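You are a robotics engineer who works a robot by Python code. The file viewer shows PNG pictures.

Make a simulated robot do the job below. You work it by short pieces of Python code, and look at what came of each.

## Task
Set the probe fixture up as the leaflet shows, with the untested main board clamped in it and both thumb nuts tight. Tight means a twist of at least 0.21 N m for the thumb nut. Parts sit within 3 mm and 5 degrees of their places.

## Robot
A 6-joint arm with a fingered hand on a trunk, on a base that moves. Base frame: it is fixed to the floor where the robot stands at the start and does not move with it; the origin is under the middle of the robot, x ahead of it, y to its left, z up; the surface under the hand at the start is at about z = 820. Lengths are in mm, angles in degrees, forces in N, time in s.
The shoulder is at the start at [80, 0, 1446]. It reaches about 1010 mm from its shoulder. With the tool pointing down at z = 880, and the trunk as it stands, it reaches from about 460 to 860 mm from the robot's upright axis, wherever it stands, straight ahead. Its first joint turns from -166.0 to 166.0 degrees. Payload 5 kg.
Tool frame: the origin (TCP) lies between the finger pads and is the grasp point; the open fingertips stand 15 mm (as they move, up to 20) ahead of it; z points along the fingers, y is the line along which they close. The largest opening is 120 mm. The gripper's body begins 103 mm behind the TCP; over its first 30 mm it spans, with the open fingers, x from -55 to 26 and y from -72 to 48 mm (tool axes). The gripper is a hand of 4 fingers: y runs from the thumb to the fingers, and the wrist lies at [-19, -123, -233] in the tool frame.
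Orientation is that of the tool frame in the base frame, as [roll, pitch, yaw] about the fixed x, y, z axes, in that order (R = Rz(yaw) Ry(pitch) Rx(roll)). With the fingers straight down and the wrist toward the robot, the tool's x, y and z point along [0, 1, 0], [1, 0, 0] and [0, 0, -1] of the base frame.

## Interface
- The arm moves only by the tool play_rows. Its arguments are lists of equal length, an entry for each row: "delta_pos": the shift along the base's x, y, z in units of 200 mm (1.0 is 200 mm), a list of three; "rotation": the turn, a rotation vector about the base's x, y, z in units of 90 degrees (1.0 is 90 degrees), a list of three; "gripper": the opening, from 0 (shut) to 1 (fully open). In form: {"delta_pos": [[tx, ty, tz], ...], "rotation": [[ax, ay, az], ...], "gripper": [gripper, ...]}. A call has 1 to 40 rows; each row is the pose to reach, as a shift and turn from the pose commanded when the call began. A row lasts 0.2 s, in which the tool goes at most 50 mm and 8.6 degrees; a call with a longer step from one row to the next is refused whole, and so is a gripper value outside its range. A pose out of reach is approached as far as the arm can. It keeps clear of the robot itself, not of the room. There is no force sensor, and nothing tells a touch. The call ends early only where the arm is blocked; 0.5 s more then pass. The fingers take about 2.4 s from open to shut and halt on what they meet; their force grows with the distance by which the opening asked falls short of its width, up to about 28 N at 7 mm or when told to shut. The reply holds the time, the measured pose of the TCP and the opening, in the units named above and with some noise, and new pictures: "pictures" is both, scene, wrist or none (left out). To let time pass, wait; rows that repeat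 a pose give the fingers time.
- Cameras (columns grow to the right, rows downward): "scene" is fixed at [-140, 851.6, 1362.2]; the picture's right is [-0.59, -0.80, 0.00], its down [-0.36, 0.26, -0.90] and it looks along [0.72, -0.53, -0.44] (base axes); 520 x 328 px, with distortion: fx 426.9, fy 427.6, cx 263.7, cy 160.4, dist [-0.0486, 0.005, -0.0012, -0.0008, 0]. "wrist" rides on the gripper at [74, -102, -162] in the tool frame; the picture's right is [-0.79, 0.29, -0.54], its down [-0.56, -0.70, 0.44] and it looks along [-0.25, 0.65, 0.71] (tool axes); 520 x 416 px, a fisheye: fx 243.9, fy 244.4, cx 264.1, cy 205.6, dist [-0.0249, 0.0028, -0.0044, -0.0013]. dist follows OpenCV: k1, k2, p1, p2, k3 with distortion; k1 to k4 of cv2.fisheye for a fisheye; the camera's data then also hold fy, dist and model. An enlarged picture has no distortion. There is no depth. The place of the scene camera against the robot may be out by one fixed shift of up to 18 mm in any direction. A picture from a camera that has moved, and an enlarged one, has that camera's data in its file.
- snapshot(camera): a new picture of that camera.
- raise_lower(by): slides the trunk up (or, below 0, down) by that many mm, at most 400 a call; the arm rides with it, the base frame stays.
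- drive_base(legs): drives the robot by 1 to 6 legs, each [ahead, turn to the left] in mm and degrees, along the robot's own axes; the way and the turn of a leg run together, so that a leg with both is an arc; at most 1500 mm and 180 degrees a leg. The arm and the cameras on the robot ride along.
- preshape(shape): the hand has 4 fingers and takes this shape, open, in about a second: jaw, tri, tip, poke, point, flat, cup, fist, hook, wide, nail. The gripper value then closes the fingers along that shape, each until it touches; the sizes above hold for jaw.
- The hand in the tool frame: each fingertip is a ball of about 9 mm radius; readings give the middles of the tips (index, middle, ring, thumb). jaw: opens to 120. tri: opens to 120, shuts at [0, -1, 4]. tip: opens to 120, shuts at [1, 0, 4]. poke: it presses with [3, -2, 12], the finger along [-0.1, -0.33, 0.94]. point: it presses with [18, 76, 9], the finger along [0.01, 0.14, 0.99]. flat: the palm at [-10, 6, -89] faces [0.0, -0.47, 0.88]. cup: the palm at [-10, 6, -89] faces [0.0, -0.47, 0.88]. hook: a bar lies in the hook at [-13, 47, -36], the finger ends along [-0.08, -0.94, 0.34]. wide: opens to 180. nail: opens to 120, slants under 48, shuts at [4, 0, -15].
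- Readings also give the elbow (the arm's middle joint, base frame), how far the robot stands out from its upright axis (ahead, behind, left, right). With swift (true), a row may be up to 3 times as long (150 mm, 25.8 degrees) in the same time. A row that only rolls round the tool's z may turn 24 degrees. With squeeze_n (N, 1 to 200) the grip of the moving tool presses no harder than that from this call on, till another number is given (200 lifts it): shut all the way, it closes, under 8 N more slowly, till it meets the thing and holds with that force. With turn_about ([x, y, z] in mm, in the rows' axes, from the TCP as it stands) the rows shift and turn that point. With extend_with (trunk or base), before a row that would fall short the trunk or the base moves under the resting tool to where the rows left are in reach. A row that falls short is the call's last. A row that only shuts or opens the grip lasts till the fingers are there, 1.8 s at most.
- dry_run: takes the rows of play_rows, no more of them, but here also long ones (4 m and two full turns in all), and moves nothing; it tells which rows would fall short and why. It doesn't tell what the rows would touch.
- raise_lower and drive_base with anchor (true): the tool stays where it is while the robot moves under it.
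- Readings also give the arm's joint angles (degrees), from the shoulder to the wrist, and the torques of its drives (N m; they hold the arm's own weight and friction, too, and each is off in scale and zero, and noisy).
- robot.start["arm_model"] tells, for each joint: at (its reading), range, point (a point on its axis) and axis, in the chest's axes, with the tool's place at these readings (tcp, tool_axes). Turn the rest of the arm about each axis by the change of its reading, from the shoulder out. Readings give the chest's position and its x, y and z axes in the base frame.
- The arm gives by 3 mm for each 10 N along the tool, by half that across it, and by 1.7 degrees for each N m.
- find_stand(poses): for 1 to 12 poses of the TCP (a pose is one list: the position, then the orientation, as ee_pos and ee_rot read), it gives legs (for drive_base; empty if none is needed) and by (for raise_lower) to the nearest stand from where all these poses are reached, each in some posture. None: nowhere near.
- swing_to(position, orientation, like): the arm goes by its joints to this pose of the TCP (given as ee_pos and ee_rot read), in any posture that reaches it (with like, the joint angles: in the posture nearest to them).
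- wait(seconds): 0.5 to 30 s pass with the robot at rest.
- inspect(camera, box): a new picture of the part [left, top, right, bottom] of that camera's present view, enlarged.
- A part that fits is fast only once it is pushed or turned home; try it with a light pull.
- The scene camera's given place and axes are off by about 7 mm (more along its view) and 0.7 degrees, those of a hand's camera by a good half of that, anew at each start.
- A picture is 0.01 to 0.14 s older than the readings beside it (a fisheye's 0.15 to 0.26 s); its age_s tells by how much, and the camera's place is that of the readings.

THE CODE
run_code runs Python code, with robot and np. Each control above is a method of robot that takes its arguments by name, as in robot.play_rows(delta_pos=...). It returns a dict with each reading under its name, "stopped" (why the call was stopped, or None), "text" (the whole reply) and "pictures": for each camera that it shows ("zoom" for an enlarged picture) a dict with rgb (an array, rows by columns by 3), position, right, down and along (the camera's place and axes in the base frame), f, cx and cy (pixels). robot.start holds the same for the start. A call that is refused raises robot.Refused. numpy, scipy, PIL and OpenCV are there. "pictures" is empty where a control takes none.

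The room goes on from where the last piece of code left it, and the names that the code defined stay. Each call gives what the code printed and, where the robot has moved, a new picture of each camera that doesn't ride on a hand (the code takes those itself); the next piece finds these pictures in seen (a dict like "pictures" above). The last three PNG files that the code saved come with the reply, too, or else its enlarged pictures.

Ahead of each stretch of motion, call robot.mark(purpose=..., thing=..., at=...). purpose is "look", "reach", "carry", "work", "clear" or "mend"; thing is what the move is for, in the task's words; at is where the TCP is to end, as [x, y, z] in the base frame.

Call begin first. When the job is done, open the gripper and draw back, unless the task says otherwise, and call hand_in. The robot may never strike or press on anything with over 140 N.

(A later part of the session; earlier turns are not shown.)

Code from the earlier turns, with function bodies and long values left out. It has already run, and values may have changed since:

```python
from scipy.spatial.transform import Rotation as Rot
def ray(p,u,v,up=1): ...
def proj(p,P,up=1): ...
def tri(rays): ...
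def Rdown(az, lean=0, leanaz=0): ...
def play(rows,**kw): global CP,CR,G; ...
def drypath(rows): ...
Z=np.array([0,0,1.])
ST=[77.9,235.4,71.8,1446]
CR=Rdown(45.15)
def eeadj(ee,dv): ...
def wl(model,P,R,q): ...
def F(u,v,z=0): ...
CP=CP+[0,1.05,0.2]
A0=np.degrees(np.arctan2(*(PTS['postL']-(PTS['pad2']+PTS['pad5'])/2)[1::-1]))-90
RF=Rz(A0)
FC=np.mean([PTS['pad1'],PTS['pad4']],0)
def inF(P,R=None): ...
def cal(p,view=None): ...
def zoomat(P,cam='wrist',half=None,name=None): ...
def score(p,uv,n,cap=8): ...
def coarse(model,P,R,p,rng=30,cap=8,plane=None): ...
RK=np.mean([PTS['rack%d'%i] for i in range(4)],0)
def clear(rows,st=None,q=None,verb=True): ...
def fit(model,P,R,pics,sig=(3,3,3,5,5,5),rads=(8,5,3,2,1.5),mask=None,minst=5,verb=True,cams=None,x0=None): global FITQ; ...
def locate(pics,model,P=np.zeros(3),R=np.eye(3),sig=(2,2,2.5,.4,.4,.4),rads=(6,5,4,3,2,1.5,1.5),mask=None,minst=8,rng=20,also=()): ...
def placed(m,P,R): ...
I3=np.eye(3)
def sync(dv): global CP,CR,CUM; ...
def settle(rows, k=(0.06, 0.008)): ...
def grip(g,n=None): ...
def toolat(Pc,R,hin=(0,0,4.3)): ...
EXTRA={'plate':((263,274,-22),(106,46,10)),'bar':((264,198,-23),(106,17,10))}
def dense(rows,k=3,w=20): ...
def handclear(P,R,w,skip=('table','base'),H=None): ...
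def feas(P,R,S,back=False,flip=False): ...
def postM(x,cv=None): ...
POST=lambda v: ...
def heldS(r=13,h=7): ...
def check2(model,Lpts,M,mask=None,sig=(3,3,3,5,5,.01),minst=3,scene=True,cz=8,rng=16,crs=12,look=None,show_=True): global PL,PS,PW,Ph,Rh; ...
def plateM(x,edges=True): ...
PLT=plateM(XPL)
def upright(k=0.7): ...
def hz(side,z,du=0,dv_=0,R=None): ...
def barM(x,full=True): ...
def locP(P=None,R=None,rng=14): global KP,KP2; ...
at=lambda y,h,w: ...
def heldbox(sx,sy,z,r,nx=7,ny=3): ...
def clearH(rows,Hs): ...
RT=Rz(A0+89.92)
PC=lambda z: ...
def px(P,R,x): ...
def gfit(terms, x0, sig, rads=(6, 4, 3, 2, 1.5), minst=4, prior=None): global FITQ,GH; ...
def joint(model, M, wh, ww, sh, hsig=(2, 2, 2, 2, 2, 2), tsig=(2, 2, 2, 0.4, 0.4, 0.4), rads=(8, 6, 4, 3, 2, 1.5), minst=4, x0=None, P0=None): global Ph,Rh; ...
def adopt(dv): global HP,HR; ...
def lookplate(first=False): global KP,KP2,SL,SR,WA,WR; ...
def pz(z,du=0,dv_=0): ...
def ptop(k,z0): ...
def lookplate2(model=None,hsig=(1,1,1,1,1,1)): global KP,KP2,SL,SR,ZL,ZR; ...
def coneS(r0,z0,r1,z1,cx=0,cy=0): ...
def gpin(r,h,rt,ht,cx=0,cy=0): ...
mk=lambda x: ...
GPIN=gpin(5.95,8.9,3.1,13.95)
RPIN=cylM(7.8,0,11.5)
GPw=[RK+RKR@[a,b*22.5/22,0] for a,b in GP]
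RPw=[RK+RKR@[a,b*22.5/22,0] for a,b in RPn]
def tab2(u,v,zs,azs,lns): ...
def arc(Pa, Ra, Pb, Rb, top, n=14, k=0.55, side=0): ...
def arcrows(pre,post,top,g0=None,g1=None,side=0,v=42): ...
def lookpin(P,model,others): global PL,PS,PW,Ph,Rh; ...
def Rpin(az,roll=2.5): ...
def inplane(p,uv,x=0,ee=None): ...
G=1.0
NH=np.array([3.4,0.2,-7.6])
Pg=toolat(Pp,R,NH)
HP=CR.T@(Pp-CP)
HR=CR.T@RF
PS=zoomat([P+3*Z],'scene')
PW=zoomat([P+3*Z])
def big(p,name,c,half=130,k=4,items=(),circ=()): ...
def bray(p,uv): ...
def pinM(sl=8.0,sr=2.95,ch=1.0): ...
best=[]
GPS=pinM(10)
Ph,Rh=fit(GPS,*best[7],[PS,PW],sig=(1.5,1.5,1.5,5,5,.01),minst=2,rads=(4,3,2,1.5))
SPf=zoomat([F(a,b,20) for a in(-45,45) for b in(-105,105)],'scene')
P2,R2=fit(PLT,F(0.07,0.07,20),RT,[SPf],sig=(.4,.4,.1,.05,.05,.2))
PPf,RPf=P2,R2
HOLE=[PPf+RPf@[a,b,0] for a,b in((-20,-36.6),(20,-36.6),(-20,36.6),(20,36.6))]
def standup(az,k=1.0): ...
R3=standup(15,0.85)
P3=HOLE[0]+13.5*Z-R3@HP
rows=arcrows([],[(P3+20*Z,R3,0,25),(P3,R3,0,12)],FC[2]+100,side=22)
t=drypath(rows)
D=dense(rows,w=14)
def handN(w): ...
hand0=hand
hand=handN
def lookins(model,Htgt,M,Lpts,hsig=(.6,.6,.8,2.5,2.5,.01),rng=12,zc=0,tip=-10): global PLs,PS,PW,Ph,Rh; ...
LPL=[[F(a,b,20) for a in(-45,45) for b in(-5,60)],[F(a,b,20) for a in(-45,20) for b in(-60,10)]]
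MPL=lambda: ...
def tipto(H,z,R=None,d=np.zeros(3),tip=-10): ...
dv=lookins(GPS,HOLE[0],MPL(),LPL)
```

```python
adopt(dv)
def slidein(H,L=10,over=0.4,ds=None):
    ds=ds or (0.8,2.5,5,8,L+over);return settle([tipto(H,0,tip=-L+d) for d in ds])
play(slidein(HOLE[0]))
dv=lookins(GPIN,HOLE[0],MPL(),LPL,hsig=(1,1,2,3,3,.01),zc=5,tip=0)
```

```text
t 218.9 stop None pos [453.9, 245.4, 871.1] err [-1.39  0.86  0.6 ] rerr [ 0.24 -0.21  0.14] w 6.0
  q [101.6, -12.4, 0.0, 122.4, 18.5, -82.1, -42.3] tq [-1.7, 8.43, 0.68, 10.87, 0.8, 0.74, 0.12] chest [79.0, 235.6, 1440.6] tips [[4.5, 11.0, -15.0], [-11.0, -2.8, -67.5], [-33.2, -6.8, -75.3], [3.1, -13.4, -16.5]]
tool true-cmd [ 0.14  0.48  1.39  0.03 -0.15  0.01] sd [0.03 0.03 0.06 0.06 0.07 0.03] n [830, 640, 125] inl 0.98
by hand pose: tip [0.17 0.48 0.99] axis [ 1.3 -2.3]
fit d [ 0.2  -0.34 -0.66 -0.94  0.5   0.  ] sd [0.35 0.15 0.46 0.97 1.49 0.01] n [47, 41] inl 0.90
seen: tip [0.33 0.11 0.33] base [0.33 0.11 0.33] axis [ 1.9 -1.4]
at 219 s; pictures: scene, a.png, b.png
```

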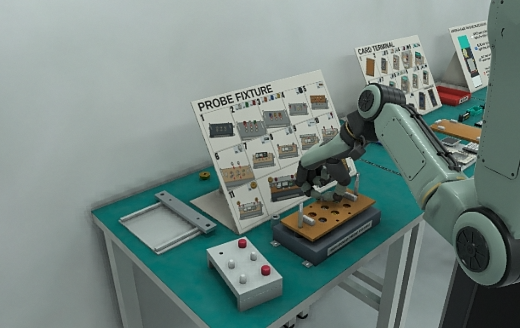

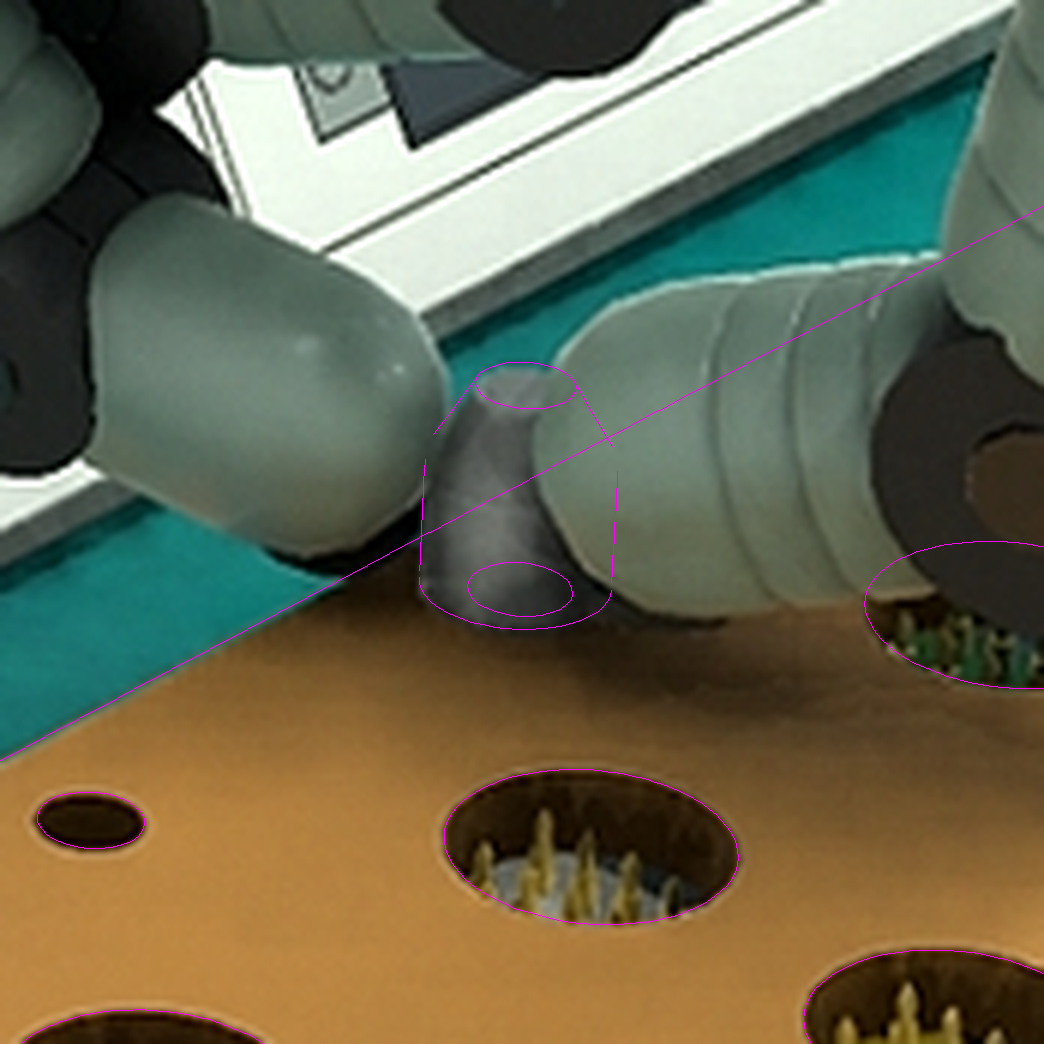

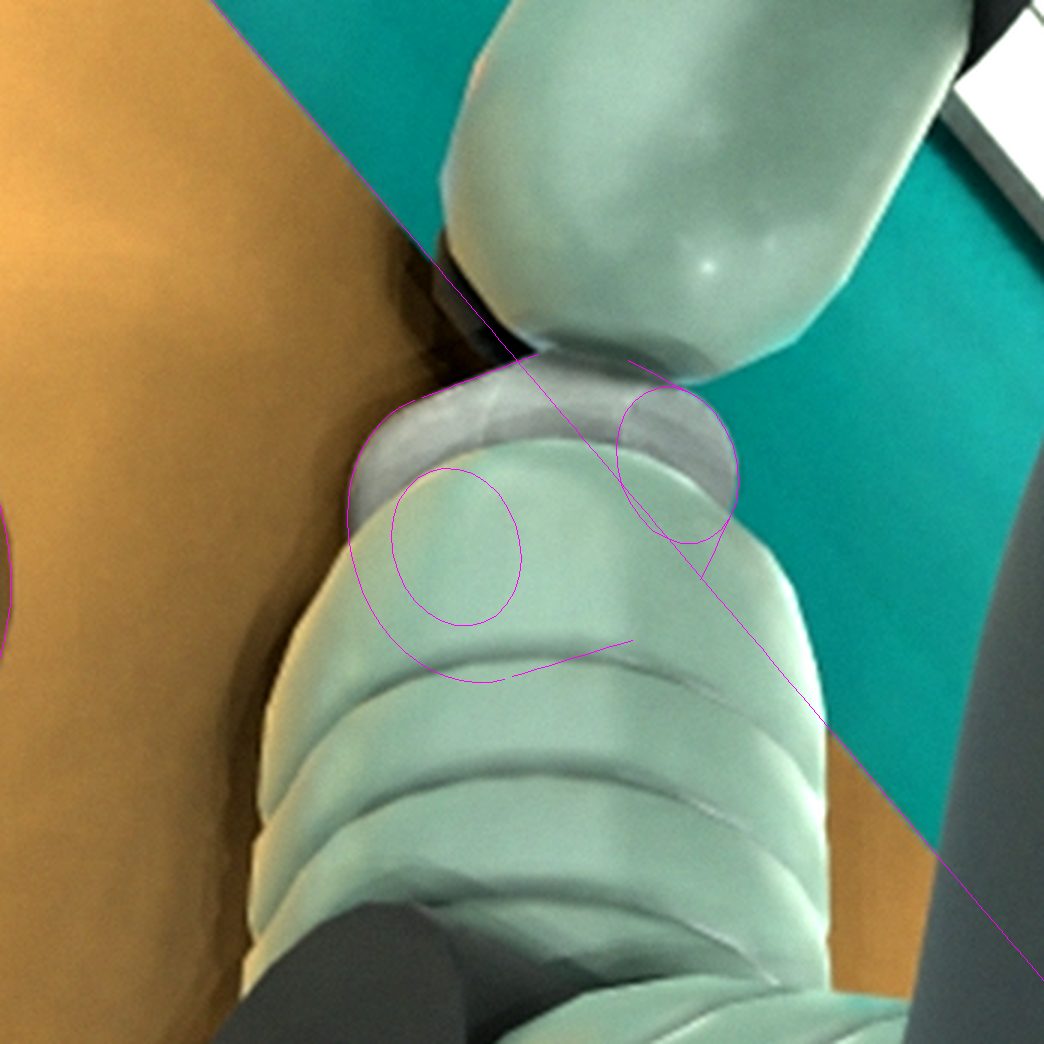

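```python
HPp,HRp=HP.copy(),HR.copy();sync(dv)
EXTRA['pinF0']=(tuple(RF.T@(HOLE[0]-FC)+[0,0,7]),(6,6,7));PLACED=[HOLE[0]];LEFT=[1,2,3]
def topin(P,R,name,key,top=108,side=15,w=20,hov=8):
    global Pg
    robot.mark(purpose='clear',thing=name,at=[float(x) for x in CP+20*Z]);grip(w/120)
    Pg=toolat(P,R,NH);EXTRA.pop(key,None)
    rows=arcrows([(CP+16*Z,CR,w/120,12)],[(Pg+(hov+18)*Z,R,w/120,25),(Pg+hov*Z,R,w/120,12)],FC[2]+top,side=side)
    t=drypath(rows+[(Pg,R,0)]);print(len(rows),t);D=dense(rows,w=14);b=clear(D[6:]+[(Pg,R,w/120)])[0]
    if 'every' in t and min(v[0] for k,v in b.items() if k not in('rack',))>2.5 and b.get('postL',(99,))[0]>12:
        robot.mark(purpose='reach',thing=name,at=[float(x) for x in Pg]);play(rows);return True
    print('NOT RUN');return False
R=Rpin(30,0)
if topin(GPw[3],R,'grey locating pin','pin3',top=85,side=35):
    dv=lookpin(GPw[3],GPIN,[(GPIN,GPw[i]) for i in(1,2)]+[(RPIN,p) for p in RPw])
```

```text
t 220.4 stop None pos [453.8, 245.4, 871.0] err [-1.63  0.38 -0.89] rerr [ 0.21 -0.05  0.13] w 20.8
  q [101.6, -12.4, 0.0, 122.4, 18.5, -82.1, -42.3] tq [-1.93, 8.73, 0.79, 11.02, 0.75, 0.8, 0.15] chest [79.1, 235.5, 1440.6] tips [[3.7, 19.0, -14.6], [-11.2, -3.9, -56.0], [-32.4, -7.9, -65.7], [3.2, -20.9, -16.6]]
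14 every row is in reach
clear {'postL': (17.4, 11, 18), 'rack': (-1.6, 36, 0), 'pin1': (14.0, 36, 3), 'pin4': (11.3, 36, 36), 'pin5': (11.5, 36, 17), 'pinF0': (19.0, 0, 15)} ikerr 0.0001 qend [ 61. -21.   0. 124.  11. -68. -18.] J6 min -90.0
t 223.4 stop None pos [395.0, 476.5, 862.9] err [-1.68  0.07  0.92] rerr [-0.24 -0.18 -0.04] w 20.7
  q [60.3, -21.3, 0.0, 126.0, 10.1, -69.1, -16.9] tq [-1.54, 4.76, 0.71, 11.65, 0.55, 1.15, 0.16] chest [78.9, 235.5, 1440.6] tips [[3.7, 19.0, -14.6], [-11.2, -3.9, -56.0], [-32.4, -7.9, -65.7], [3.2, -20.9, -16.6]]
tool true-cmd [-2.21  0.59  1.04 -0.21 -0.07  0.04] sd [0.13 0.04 0.19 0.14 0.17 0.06] n [515, 110] inl 0.88
fit d [-0.06 -0.06  0.04  0.   -0.   -0.  ] sd [0.14 0.06 0.15 0.01 0.01 0.01] n [63, 78] inl 0.96
uvz [  1.33 215.67   6.83] [-0.06 -0.06  0.04]
at 223 s; pictures: scene, a.png, b.png, c.png
```

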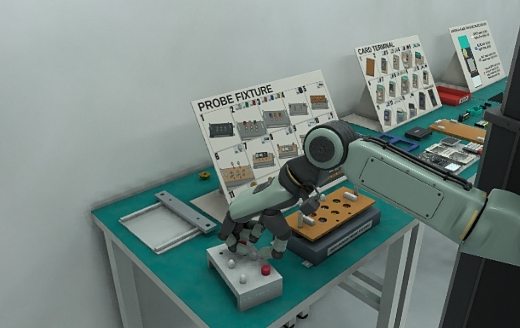

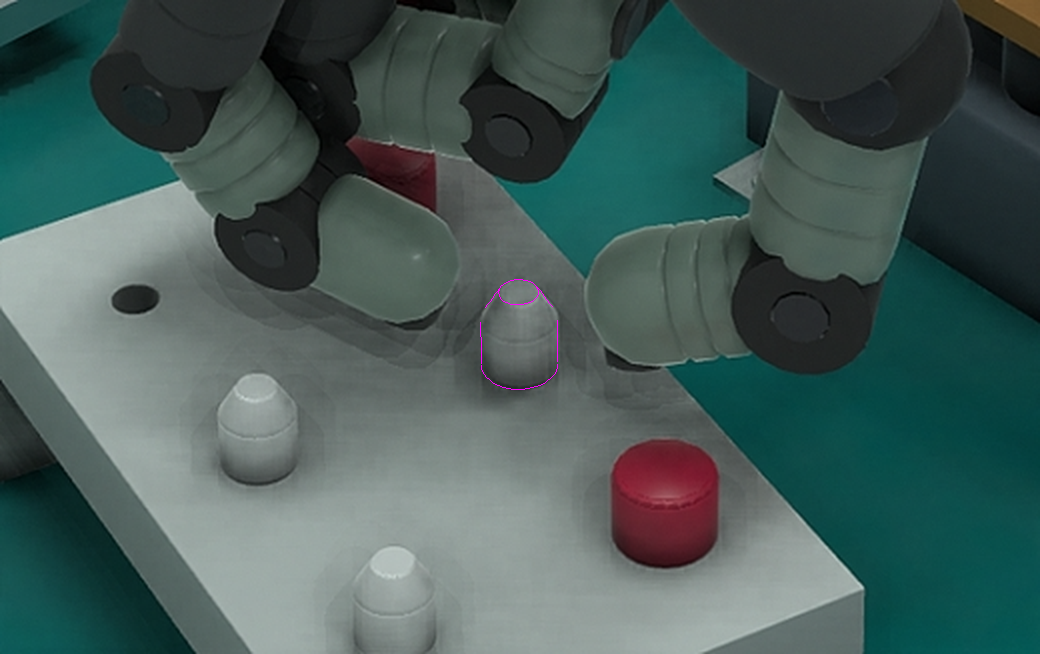

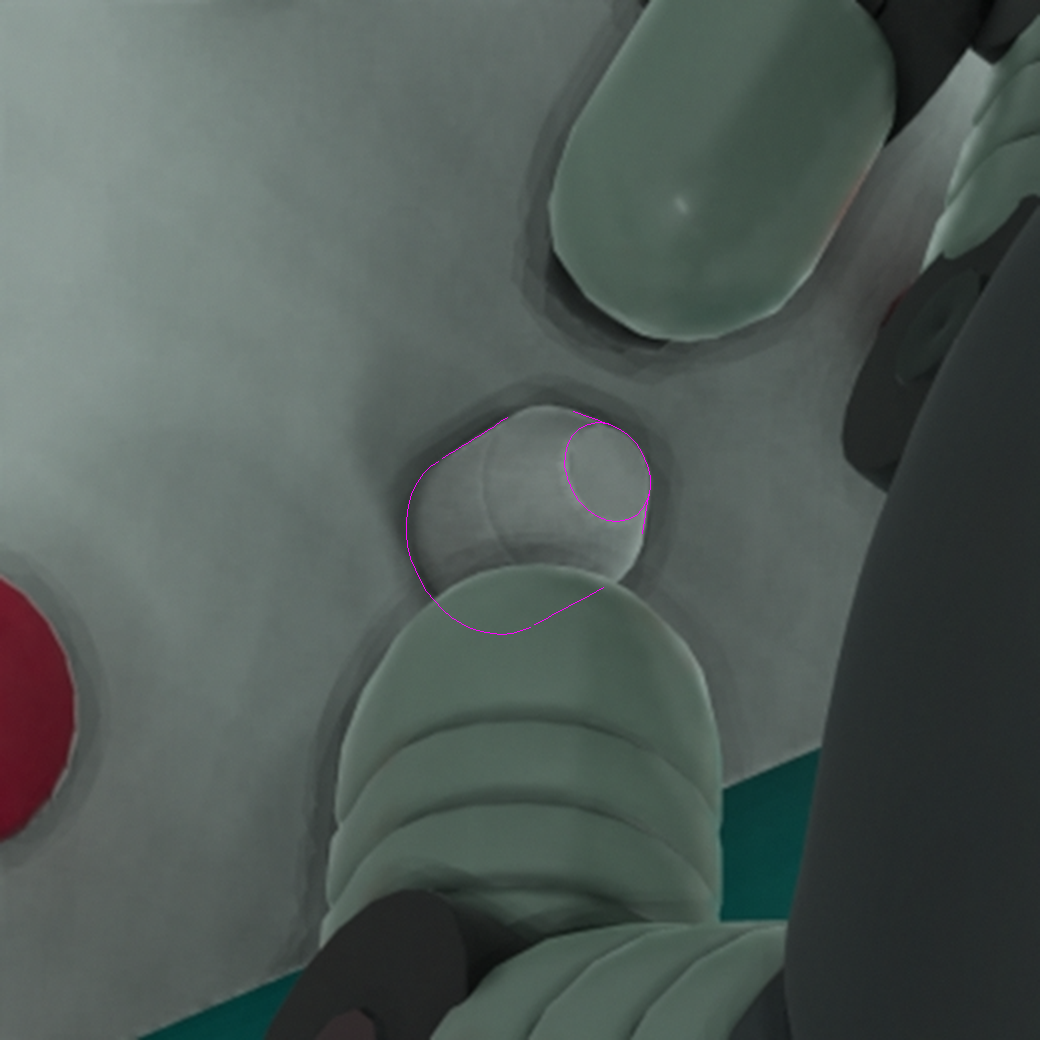

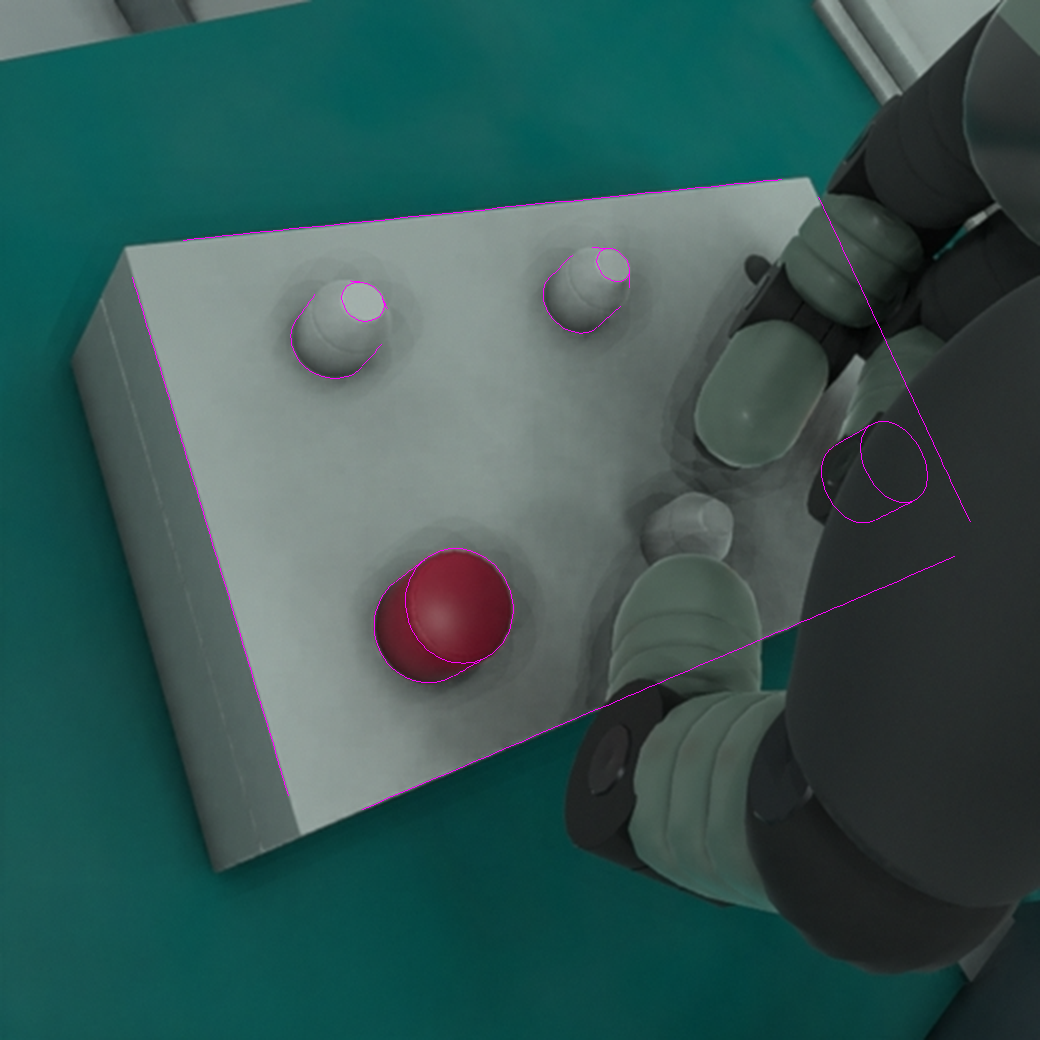

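```python
import inspect as _i
sync(dv);R=Rpin(30,0);Pp=np.r_[Ph[:2],RK[2]];Pg=toolat(Pp,R,NH)
print(CP,Pg,Pg-CP)
robot.mark(purpose='reach',thing='grey locating pin',at=[float(x) for x in Pg])
play([(Pg+2.5*Z,R,G),(Pg+0.4*Z,R,G),(Pg,R,G)])
grip(0,5)
PS=zoomat([Pp+7*Z],'scene');PW=zoomat([Pp+7*Z]);big(PS,'a.png',Pp+7*Z,87,6);big(PW,'b.png',Pp+7*Z,174,3)
```

```text
[394.47 477.02 863.02] [396.62 476.37 853.98] [ 2.15 -0.65 -9.04]
t 224.1 stop None pos [396.0, 476.3, 853.9] err [-0.62 -0.07 -0.08] rerr [ 0.1   0.2  -0.04] w 21.0
  q [61.0, -21.0, 0.0, 124.4, 11.0, -68.1, -17.7] tq [-1.37, 4.14, 0.69, 10.22, 0.31, 0.81, 0.07] chest [79.1, 235.6, 1440.6] tips [[3.7, 19.0, -14.6], [-11.2, -3.9, -56.0], [-32.4, -7.9, -65.7], [3.2, -20.9, -16.6]]
t 225.4 stop None pos [395.7, 475.8, 854.0] err [-0.92 -0.57  0.02] rerr [ 0.1   0.2  -0.04] w 11.0
  q [61.1, -21.1, 0.0, 124.4, 11.1, -68.1, -17.8] tq [-2.28, 4.26, 0.78, 10.15, 0.34, 0.55, 0.1] chest [79.0, 235.4, 1440.6] tips [[5.2, 16.3, -15.0], [-11.2, -3.9, -56.0], [-32.4, -7.9, -65.7], [2.6, -12.6, -15.7]]
at 225 s; pictures: scene, a.png, b.png
```

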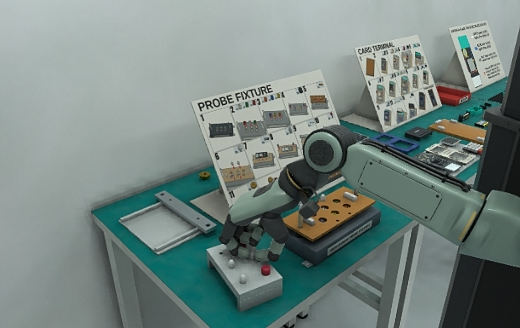

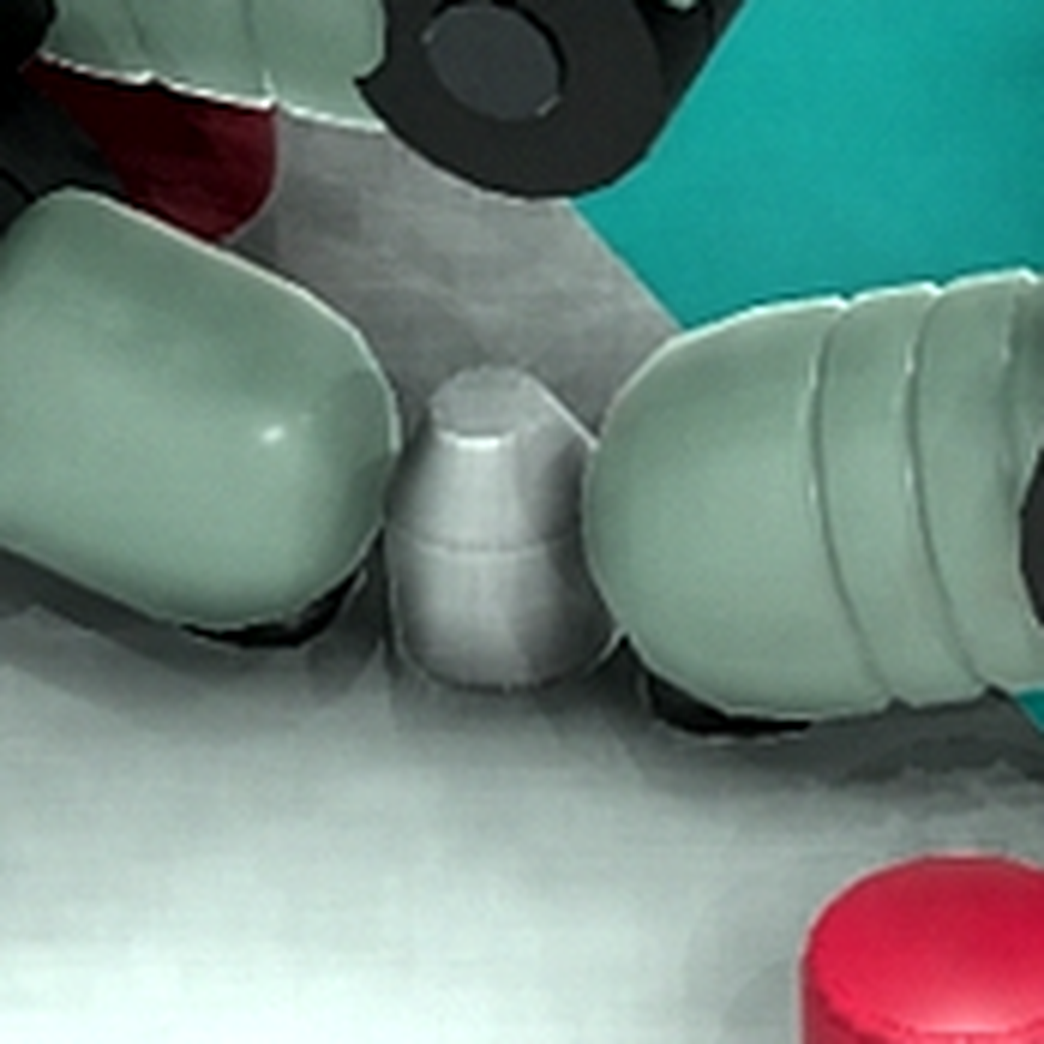

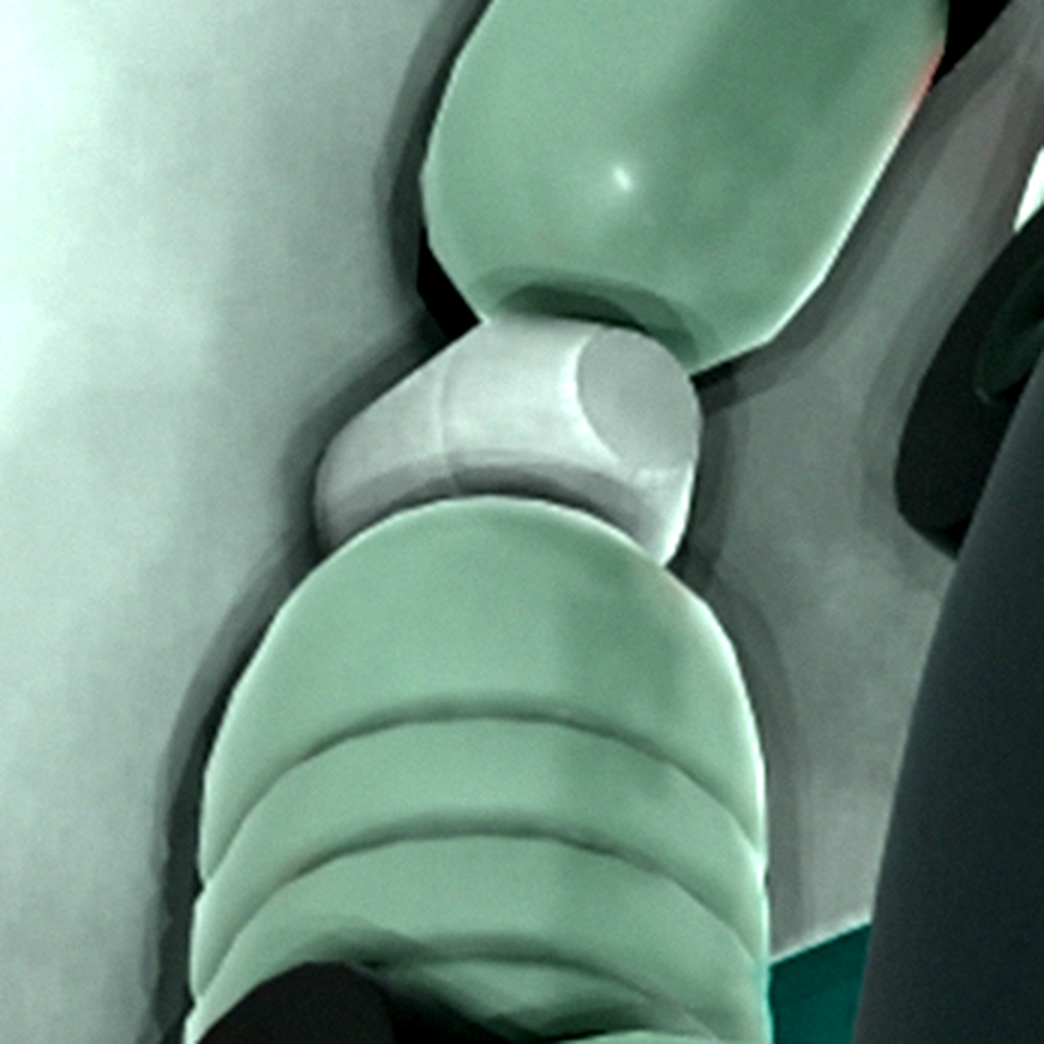

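```python
EXTRA.pop('pin3',None)
robot.mark(purpose='carry',thing='grey locating pin',at=[float(x) for x in HOLE[1]])
play(settle([(Pg+d*Z,R,0) for d in (3,10,18,24)]))
HP=np.array([3.0,0.5,-5.0]);HR=HRp.copy()
P=CP+CR@HP;PS=zoomat([P],'scene');PW=zoomat([P])
Ph,Rh=fit(GPS,P,CR@HR,[PS,PW],sig=(2,2,2,5,5,.01),minst=2,rads=(12,10,8,6,5,4,3,2,1.5),x0=np.r_[coarse(GPS,P,CR@HR,PW,rng=25)-P,0,0,0])
print(CR.T@(Ph-CP),(CR.T@Rh[:,2]*57.3).round(1),(CR.T@(CR@HRp)[:,2]*57.3).round(1))
it=[(GPS,Ph,Rh)];big(PS,'a.png',P,87,6,it);big(PW,'b.png',P,174,3,it)
```

```text
t 226.8 stop None pos [396.2, 475.8, 877.3] err [-0.42 -0.57 -0.68] rerr [-0.04  0.22 -0.04] w 9.1
  q [61.2, -20.5, 0.0, 128.0, 10.8, -72.2, -17.1] tq [-1.91, 6.06, 0.85, 11.12, 0.54, 1.04, 0.16] chest [78.9, 235.5, 1440.6] tips [[5.6, 15.0, -15.2], [-10.6, -3.7, -63.3], [-33.0, -7.1, -72.9], [3.1, -13.2, -17.6]]
fit d [ 2.14 -3.24 -0.54  1.41  6.37  0.  ] sd [0.37 0.1  0.53 0.73 1.44 0.01] n [38, 41] inl 0.86
[-0.88  0.34 -4.46] [-12.5   0.7 -55.9] [ -7.7  -3.5 -56.7]
at 227 s; pictures: scene, a.png, b.png
```

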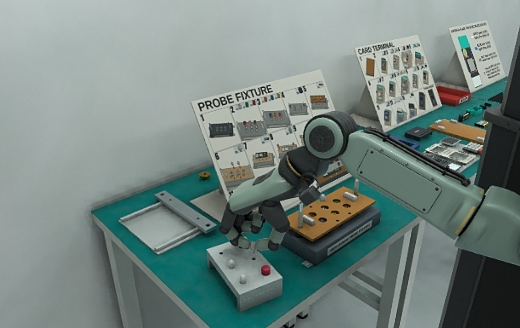

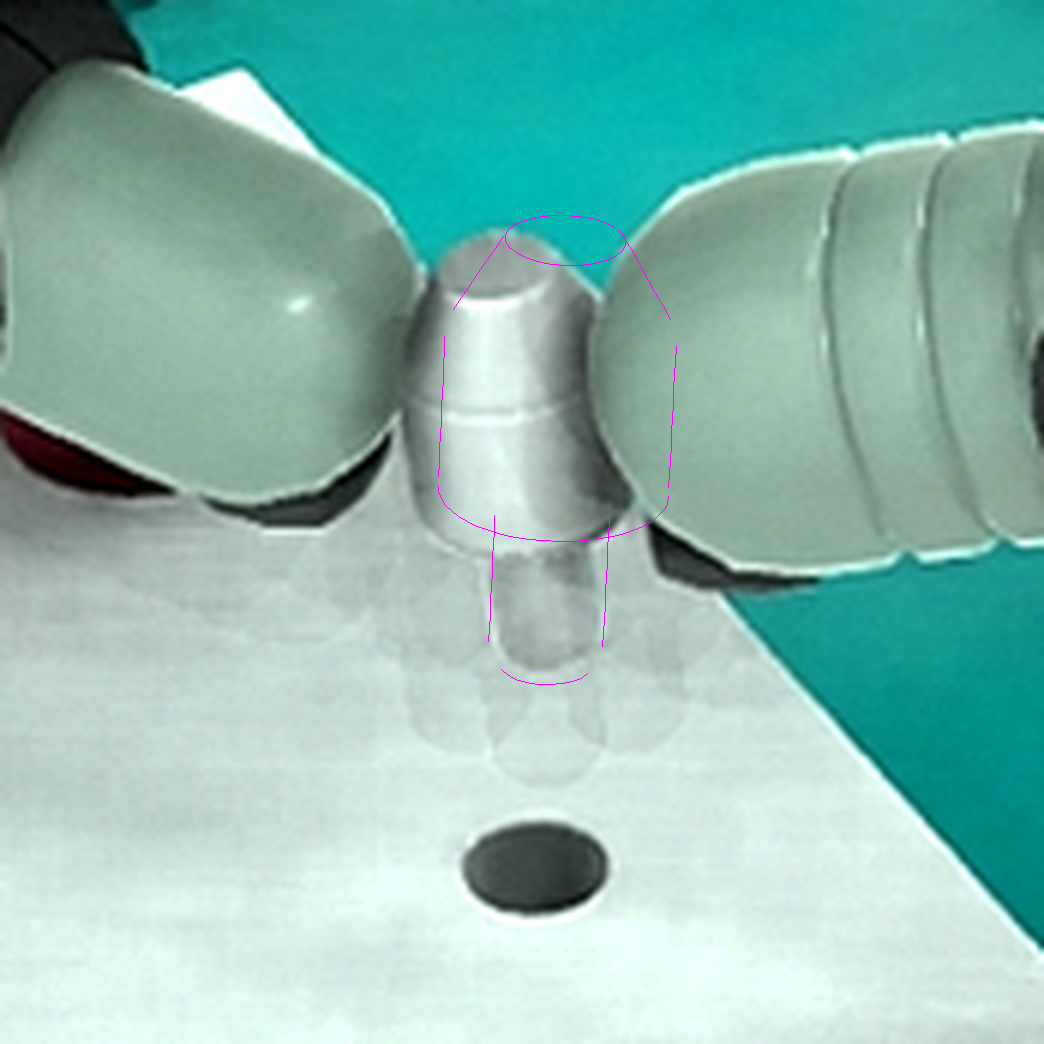

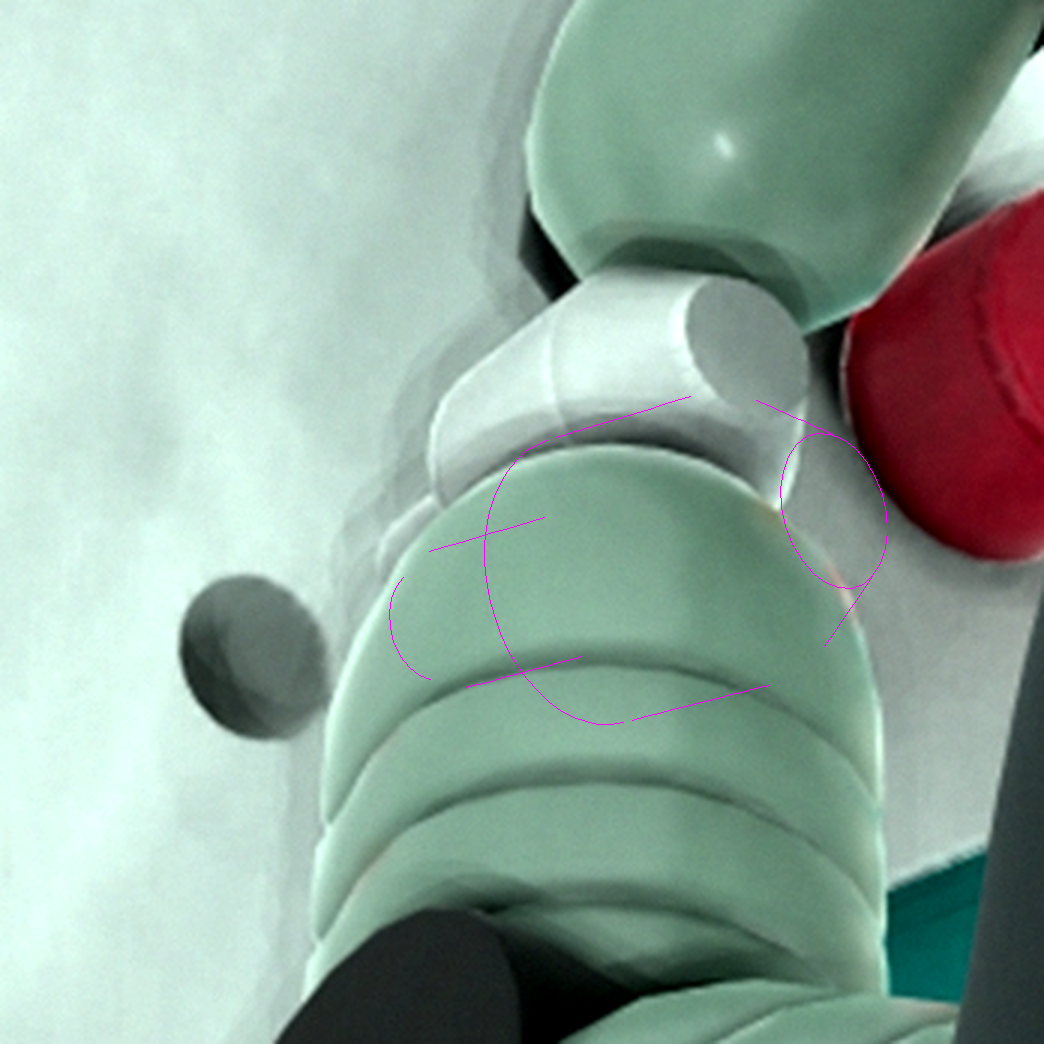

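```python
def bigray(p,x,y):
    x0,y0,k=p['big'];return ray(cal(p),x/k-0.5+x0,y/k-0.5+y0)
def pinfrom(tS,tW,sS,sW=None):
    T,e=tri([bigray(PS,*tS),bigray(PW,*tW)]);print('top',e)
    o,d=bigray(PS,*sS)
    return T,o,d
T,o,d=pinfrom((495,264),(745,342),(543,650))
print(CR.T@(T-CP))
best=[]
for tx in(-8,-4,0):
  for ty in(-4,0,4):
    a=CR@np.array([tx/57.3,ty/57.3,-1]);a/=np.linalg.norm(a);R_=Rot.from_rotvec(np.cross(Z,a)).as_matrix()
    P_,R2=fit(GPS,T-14*a,R_,[PS,PW],sig=(1,1,1,4,4,.01),minst=2,rads=(4,3,2,1.5),verb=False);print(tx,ty,CR.T@(P_-CP),(CR.T@R2[:,2]*57.3).round(1),FITQ);best.append((P_,R2))
Ph,Rh=best[4]
it=[(GPS,Ph,Rh)];big(PS,'a.png',P,87,6,it);big(PW,'b.png',P,174,3,it)
```

```text
top [0.20637172358940375, 0.2063717235893461]
[  4.19   1.65 -22.26]
-8 -4 [ 6.09  2.82 -8.77] [ -8.4  -6.  -56.4] sd [0.36 0.15 0.32 0.71 1.45 0.01] n [65, 41] inl 0.80
-8 0 [ 5.87  1.5  -8.41] [ -8.   -0.5 -56.7] sd [0.36 0.17 0.31 0.87 1.41 0.01] n [54, 38] inl 0.76
-8 4 [ 5.94  0.42 -8.42] [ -8.2   3.9 -56.6] sd [0.32 0.2  0.29 0.99 1.34 0.01] n [65, 39] inl 0.83
-4 -4 [ 4.78  2.73 -8.28] [ -4.2  -5.7 -56.9] sd [0.34 0.2  0.32 1.04 1.44 0.01] n [70, 42] inl 0.78
-4 0 [ 4.61  1.86 -8.16] [ -3.5  -1.5 -57.2] sd [0.31 0.19 0.33 0.94 1.41 0.01] n [59, 43] inl 0.84
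-4 4 [ 4.92  0.79 -8.18] [ -4.7   3.4 -57. ] sd [0.28 0.16 0.3  0.79 1.11 0.01] n [72, 46] inl 0.73
0 -4 [ 4.2   2.72 -8.11] [ -1.6  -5.3 -57. ] sd [0.29 0.19 0.32 0.9  1.19 0.01] n [76, 43] inl 0.81
0 0 [ 3.65  1.57 -7.87] [ -0.1   0.7 -57.3] sd [0.28 0.13 0.32 0.72 1.41 0.01] n [63, 52] inl 0.83
0 4 [ 3.72  0.29 -8.18] [  0.    6.4 -56.9] sd [0.24 0.07 0.25 0.5  1.04 0.01] n [82, 67] inl 0.82
at 227 s; pictures: a.png, b.png
```

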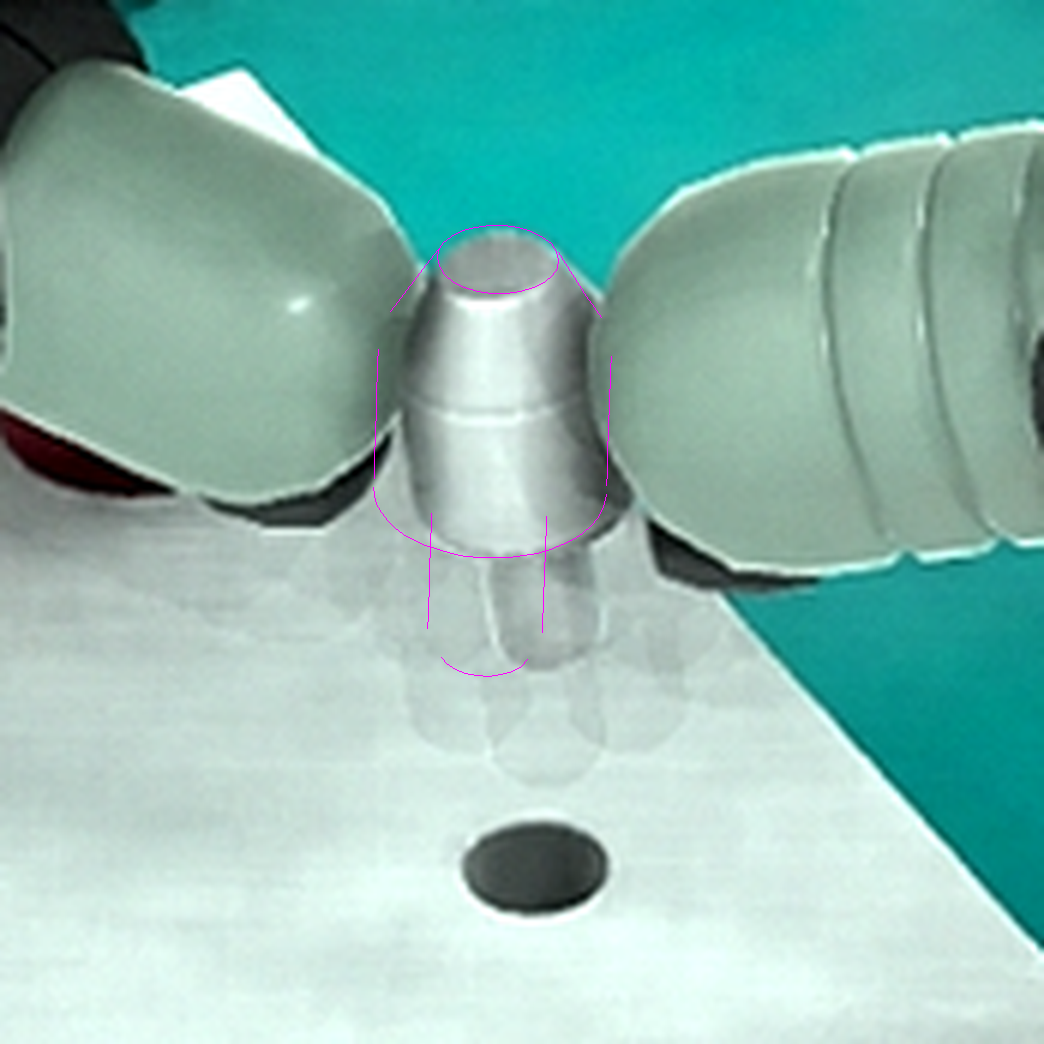

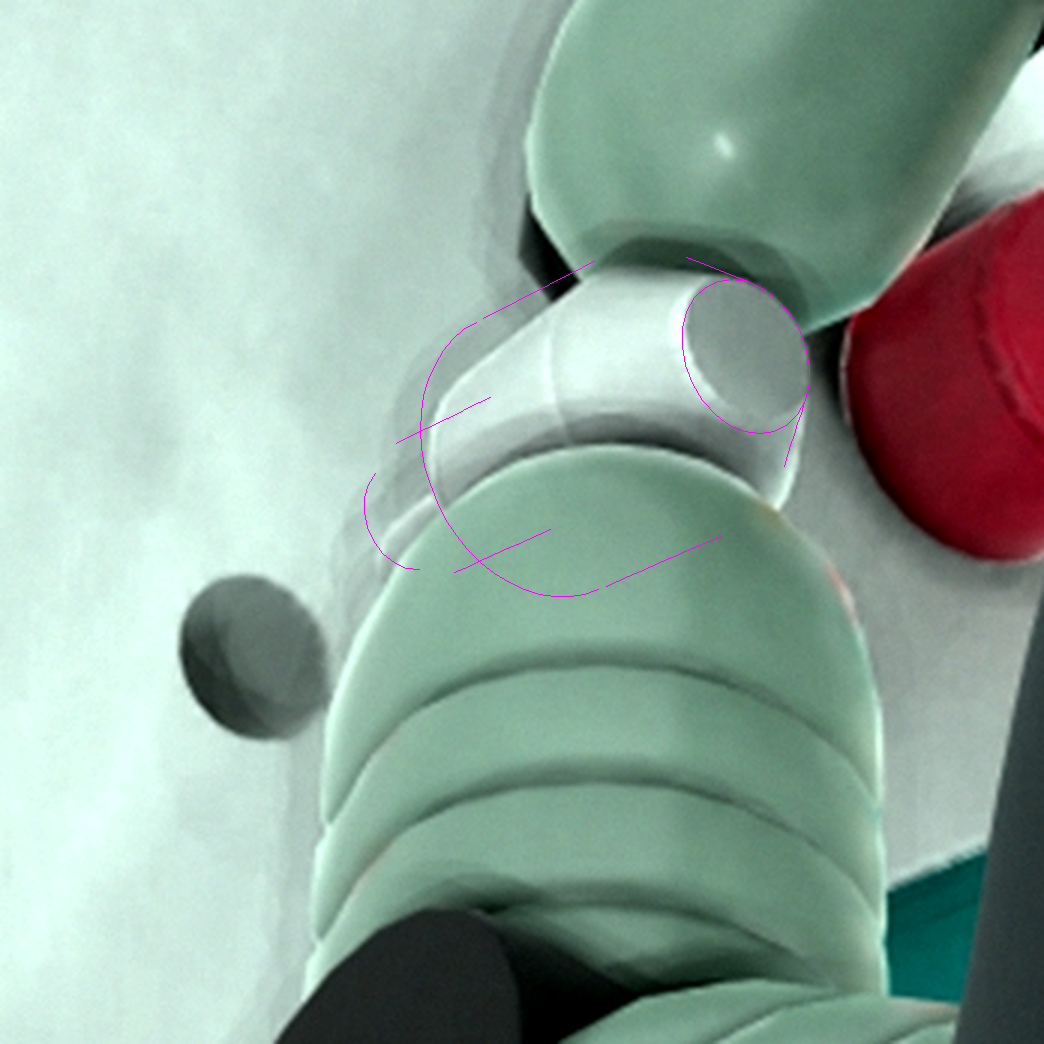

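```python
def edgescore(model,P,R,pics,rad=1.2,minst=2):
    s=0
    for p in pics:
        q=cal(p);uvs=[proj(q,L) for L in wl(model,P,R,q)];t=np.vstack([np.gradient(u,axis=0) for u in uvs]);uv=np.vstack(uvs);t/=np.linalg.norm(t,axis=1)[:,None]+1e-9;n=np.c_[-t[:,1],t[:,0]]
        s+=float(score(p,uv[None],n[None],6)[0])
    return s
def mfit(model,P,R,pics,sig,n=24,spread=(1,1,1,4,4),piv=8,seed=0,**kw):
    rg=np.random.default_rng(seed);out=[]
    for i in range(n):
        x=rg.normal(size=5)*spread*(i>0);R_=Rot.from_rotvec(np.radians([x[3],x[4],0])).as_matrix()@R;P_=P+R[:,2]*piv-R_[:,2]*piv+x[:3]
        P2,R2=fit(model,P_,R_,pics,sig=sig,minst=2,rads=(4,3,2,1.5),verb=False);out.append((edgescore(model,P2,R2,pics),P2,R2))
    out.sort(key=lambda o:-o[0])
    for s,P2,R2 in out[:4]: print(round(s,2),CR.T@(P2-CP),(CR.T@R2[:,2]*57.3).round(1))
    return out[0][1],out[0][2]
Ph,Rh=mfit(GPS,*best[8],[PS,PW],(1,1,1,4,4,.01),spread=(.4,.4,.4,2.5,2.5),piv=14)
it=[(GPS,Ph,Rh)];big(PS,'a.png',P,87,6,it);big(PW,'b.png',P,174,3,it)
```

```text
678.51 [ 3.89 -0.05 -8.23] [ -0.3   8.2 -56.7]
675.43 [ 3.9  -0.05 -8.3 ] [ -0.6   7.9 -56.8]
674.92 [ 3.8   0.08 -8.24] [ -0.3   7.4 -56.8]
669.84 [ 3.89 -0.07 -8.22] [ -0.4   8.3 -56.7]
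at 227 s; pictures: a.png, b.png
```

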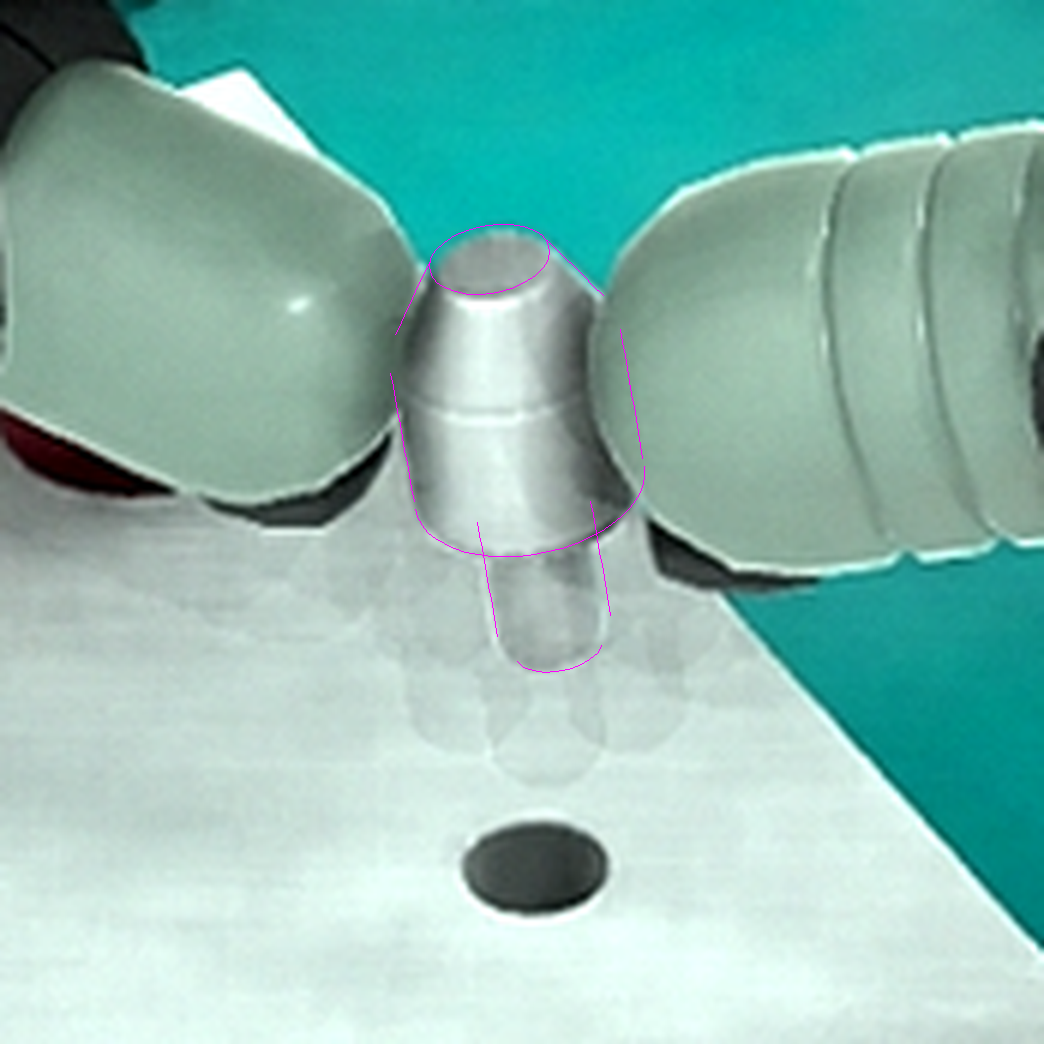

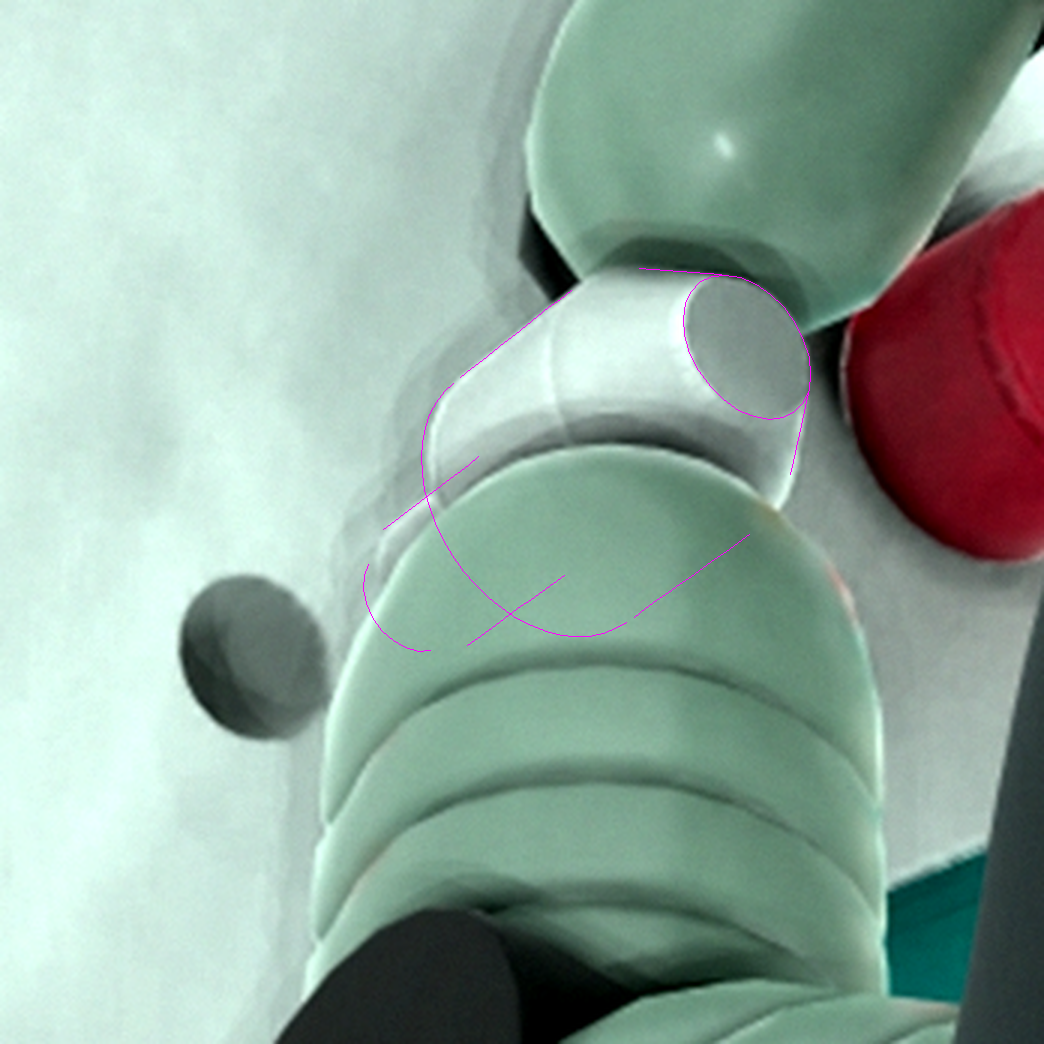

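```python
HP=CR.T@(Ph-CP);HR=CR.T@Rh
H=HOLE[1];print(inF(H))
for az in (10,15,20,25):
    R3=standup(az,0.7);Pf=H-R3@HP;print(az,feas(Pf,R3,[ST]).round(),{k:v for k,v in handclear(Pf,R3,20).items() if v<25})
R3=standup(15,0.7);P3=H+14*Z-R3@HP
rows=arcrows([],[(P3+20*Z,R3,0,25),(P3,R3,0,12)],FC[2]+100,side=22);print(len(rows),drypath(rows));D=dense(rows,w=14);clear(D);print(clearH(D,heldS(9,-3)))
```

```text
uvz [36.82 19.09 20.12]
10 [19.] {'plateF': -3.0, 'pinF0': 12.2}
15 [17.] {'plateF': -3.0, 'pinF0': 12.6}
20 [15.] {'plateF': -3.0, 'pinF0': 13.4}
25 [14.] {'plateF': -3.0, 'pinF0': 14.5}
12 every row is in reach
clear {'postL': (26.8, 13, 17), 'rack': (27.9, 0, 0), 'plateF': (11.3, 35, 15), 'pin1': (29.0, 0, 2), 'pin4': (24.4, 0, 1), 'pin5': (27.5, 0, 16), 'pinF0': (21.3, 31, 15)} ikerr 0.0001 qend [103. -18.   0. 124.  29. -75. -44.] J6 min -86.0
{'base': (22.1, 34), 'rack': (18.2, 0), 'plateF': (2.1, 34), 'pinF0': (25.0, 35)}
at 227 s; pictures: scene
```

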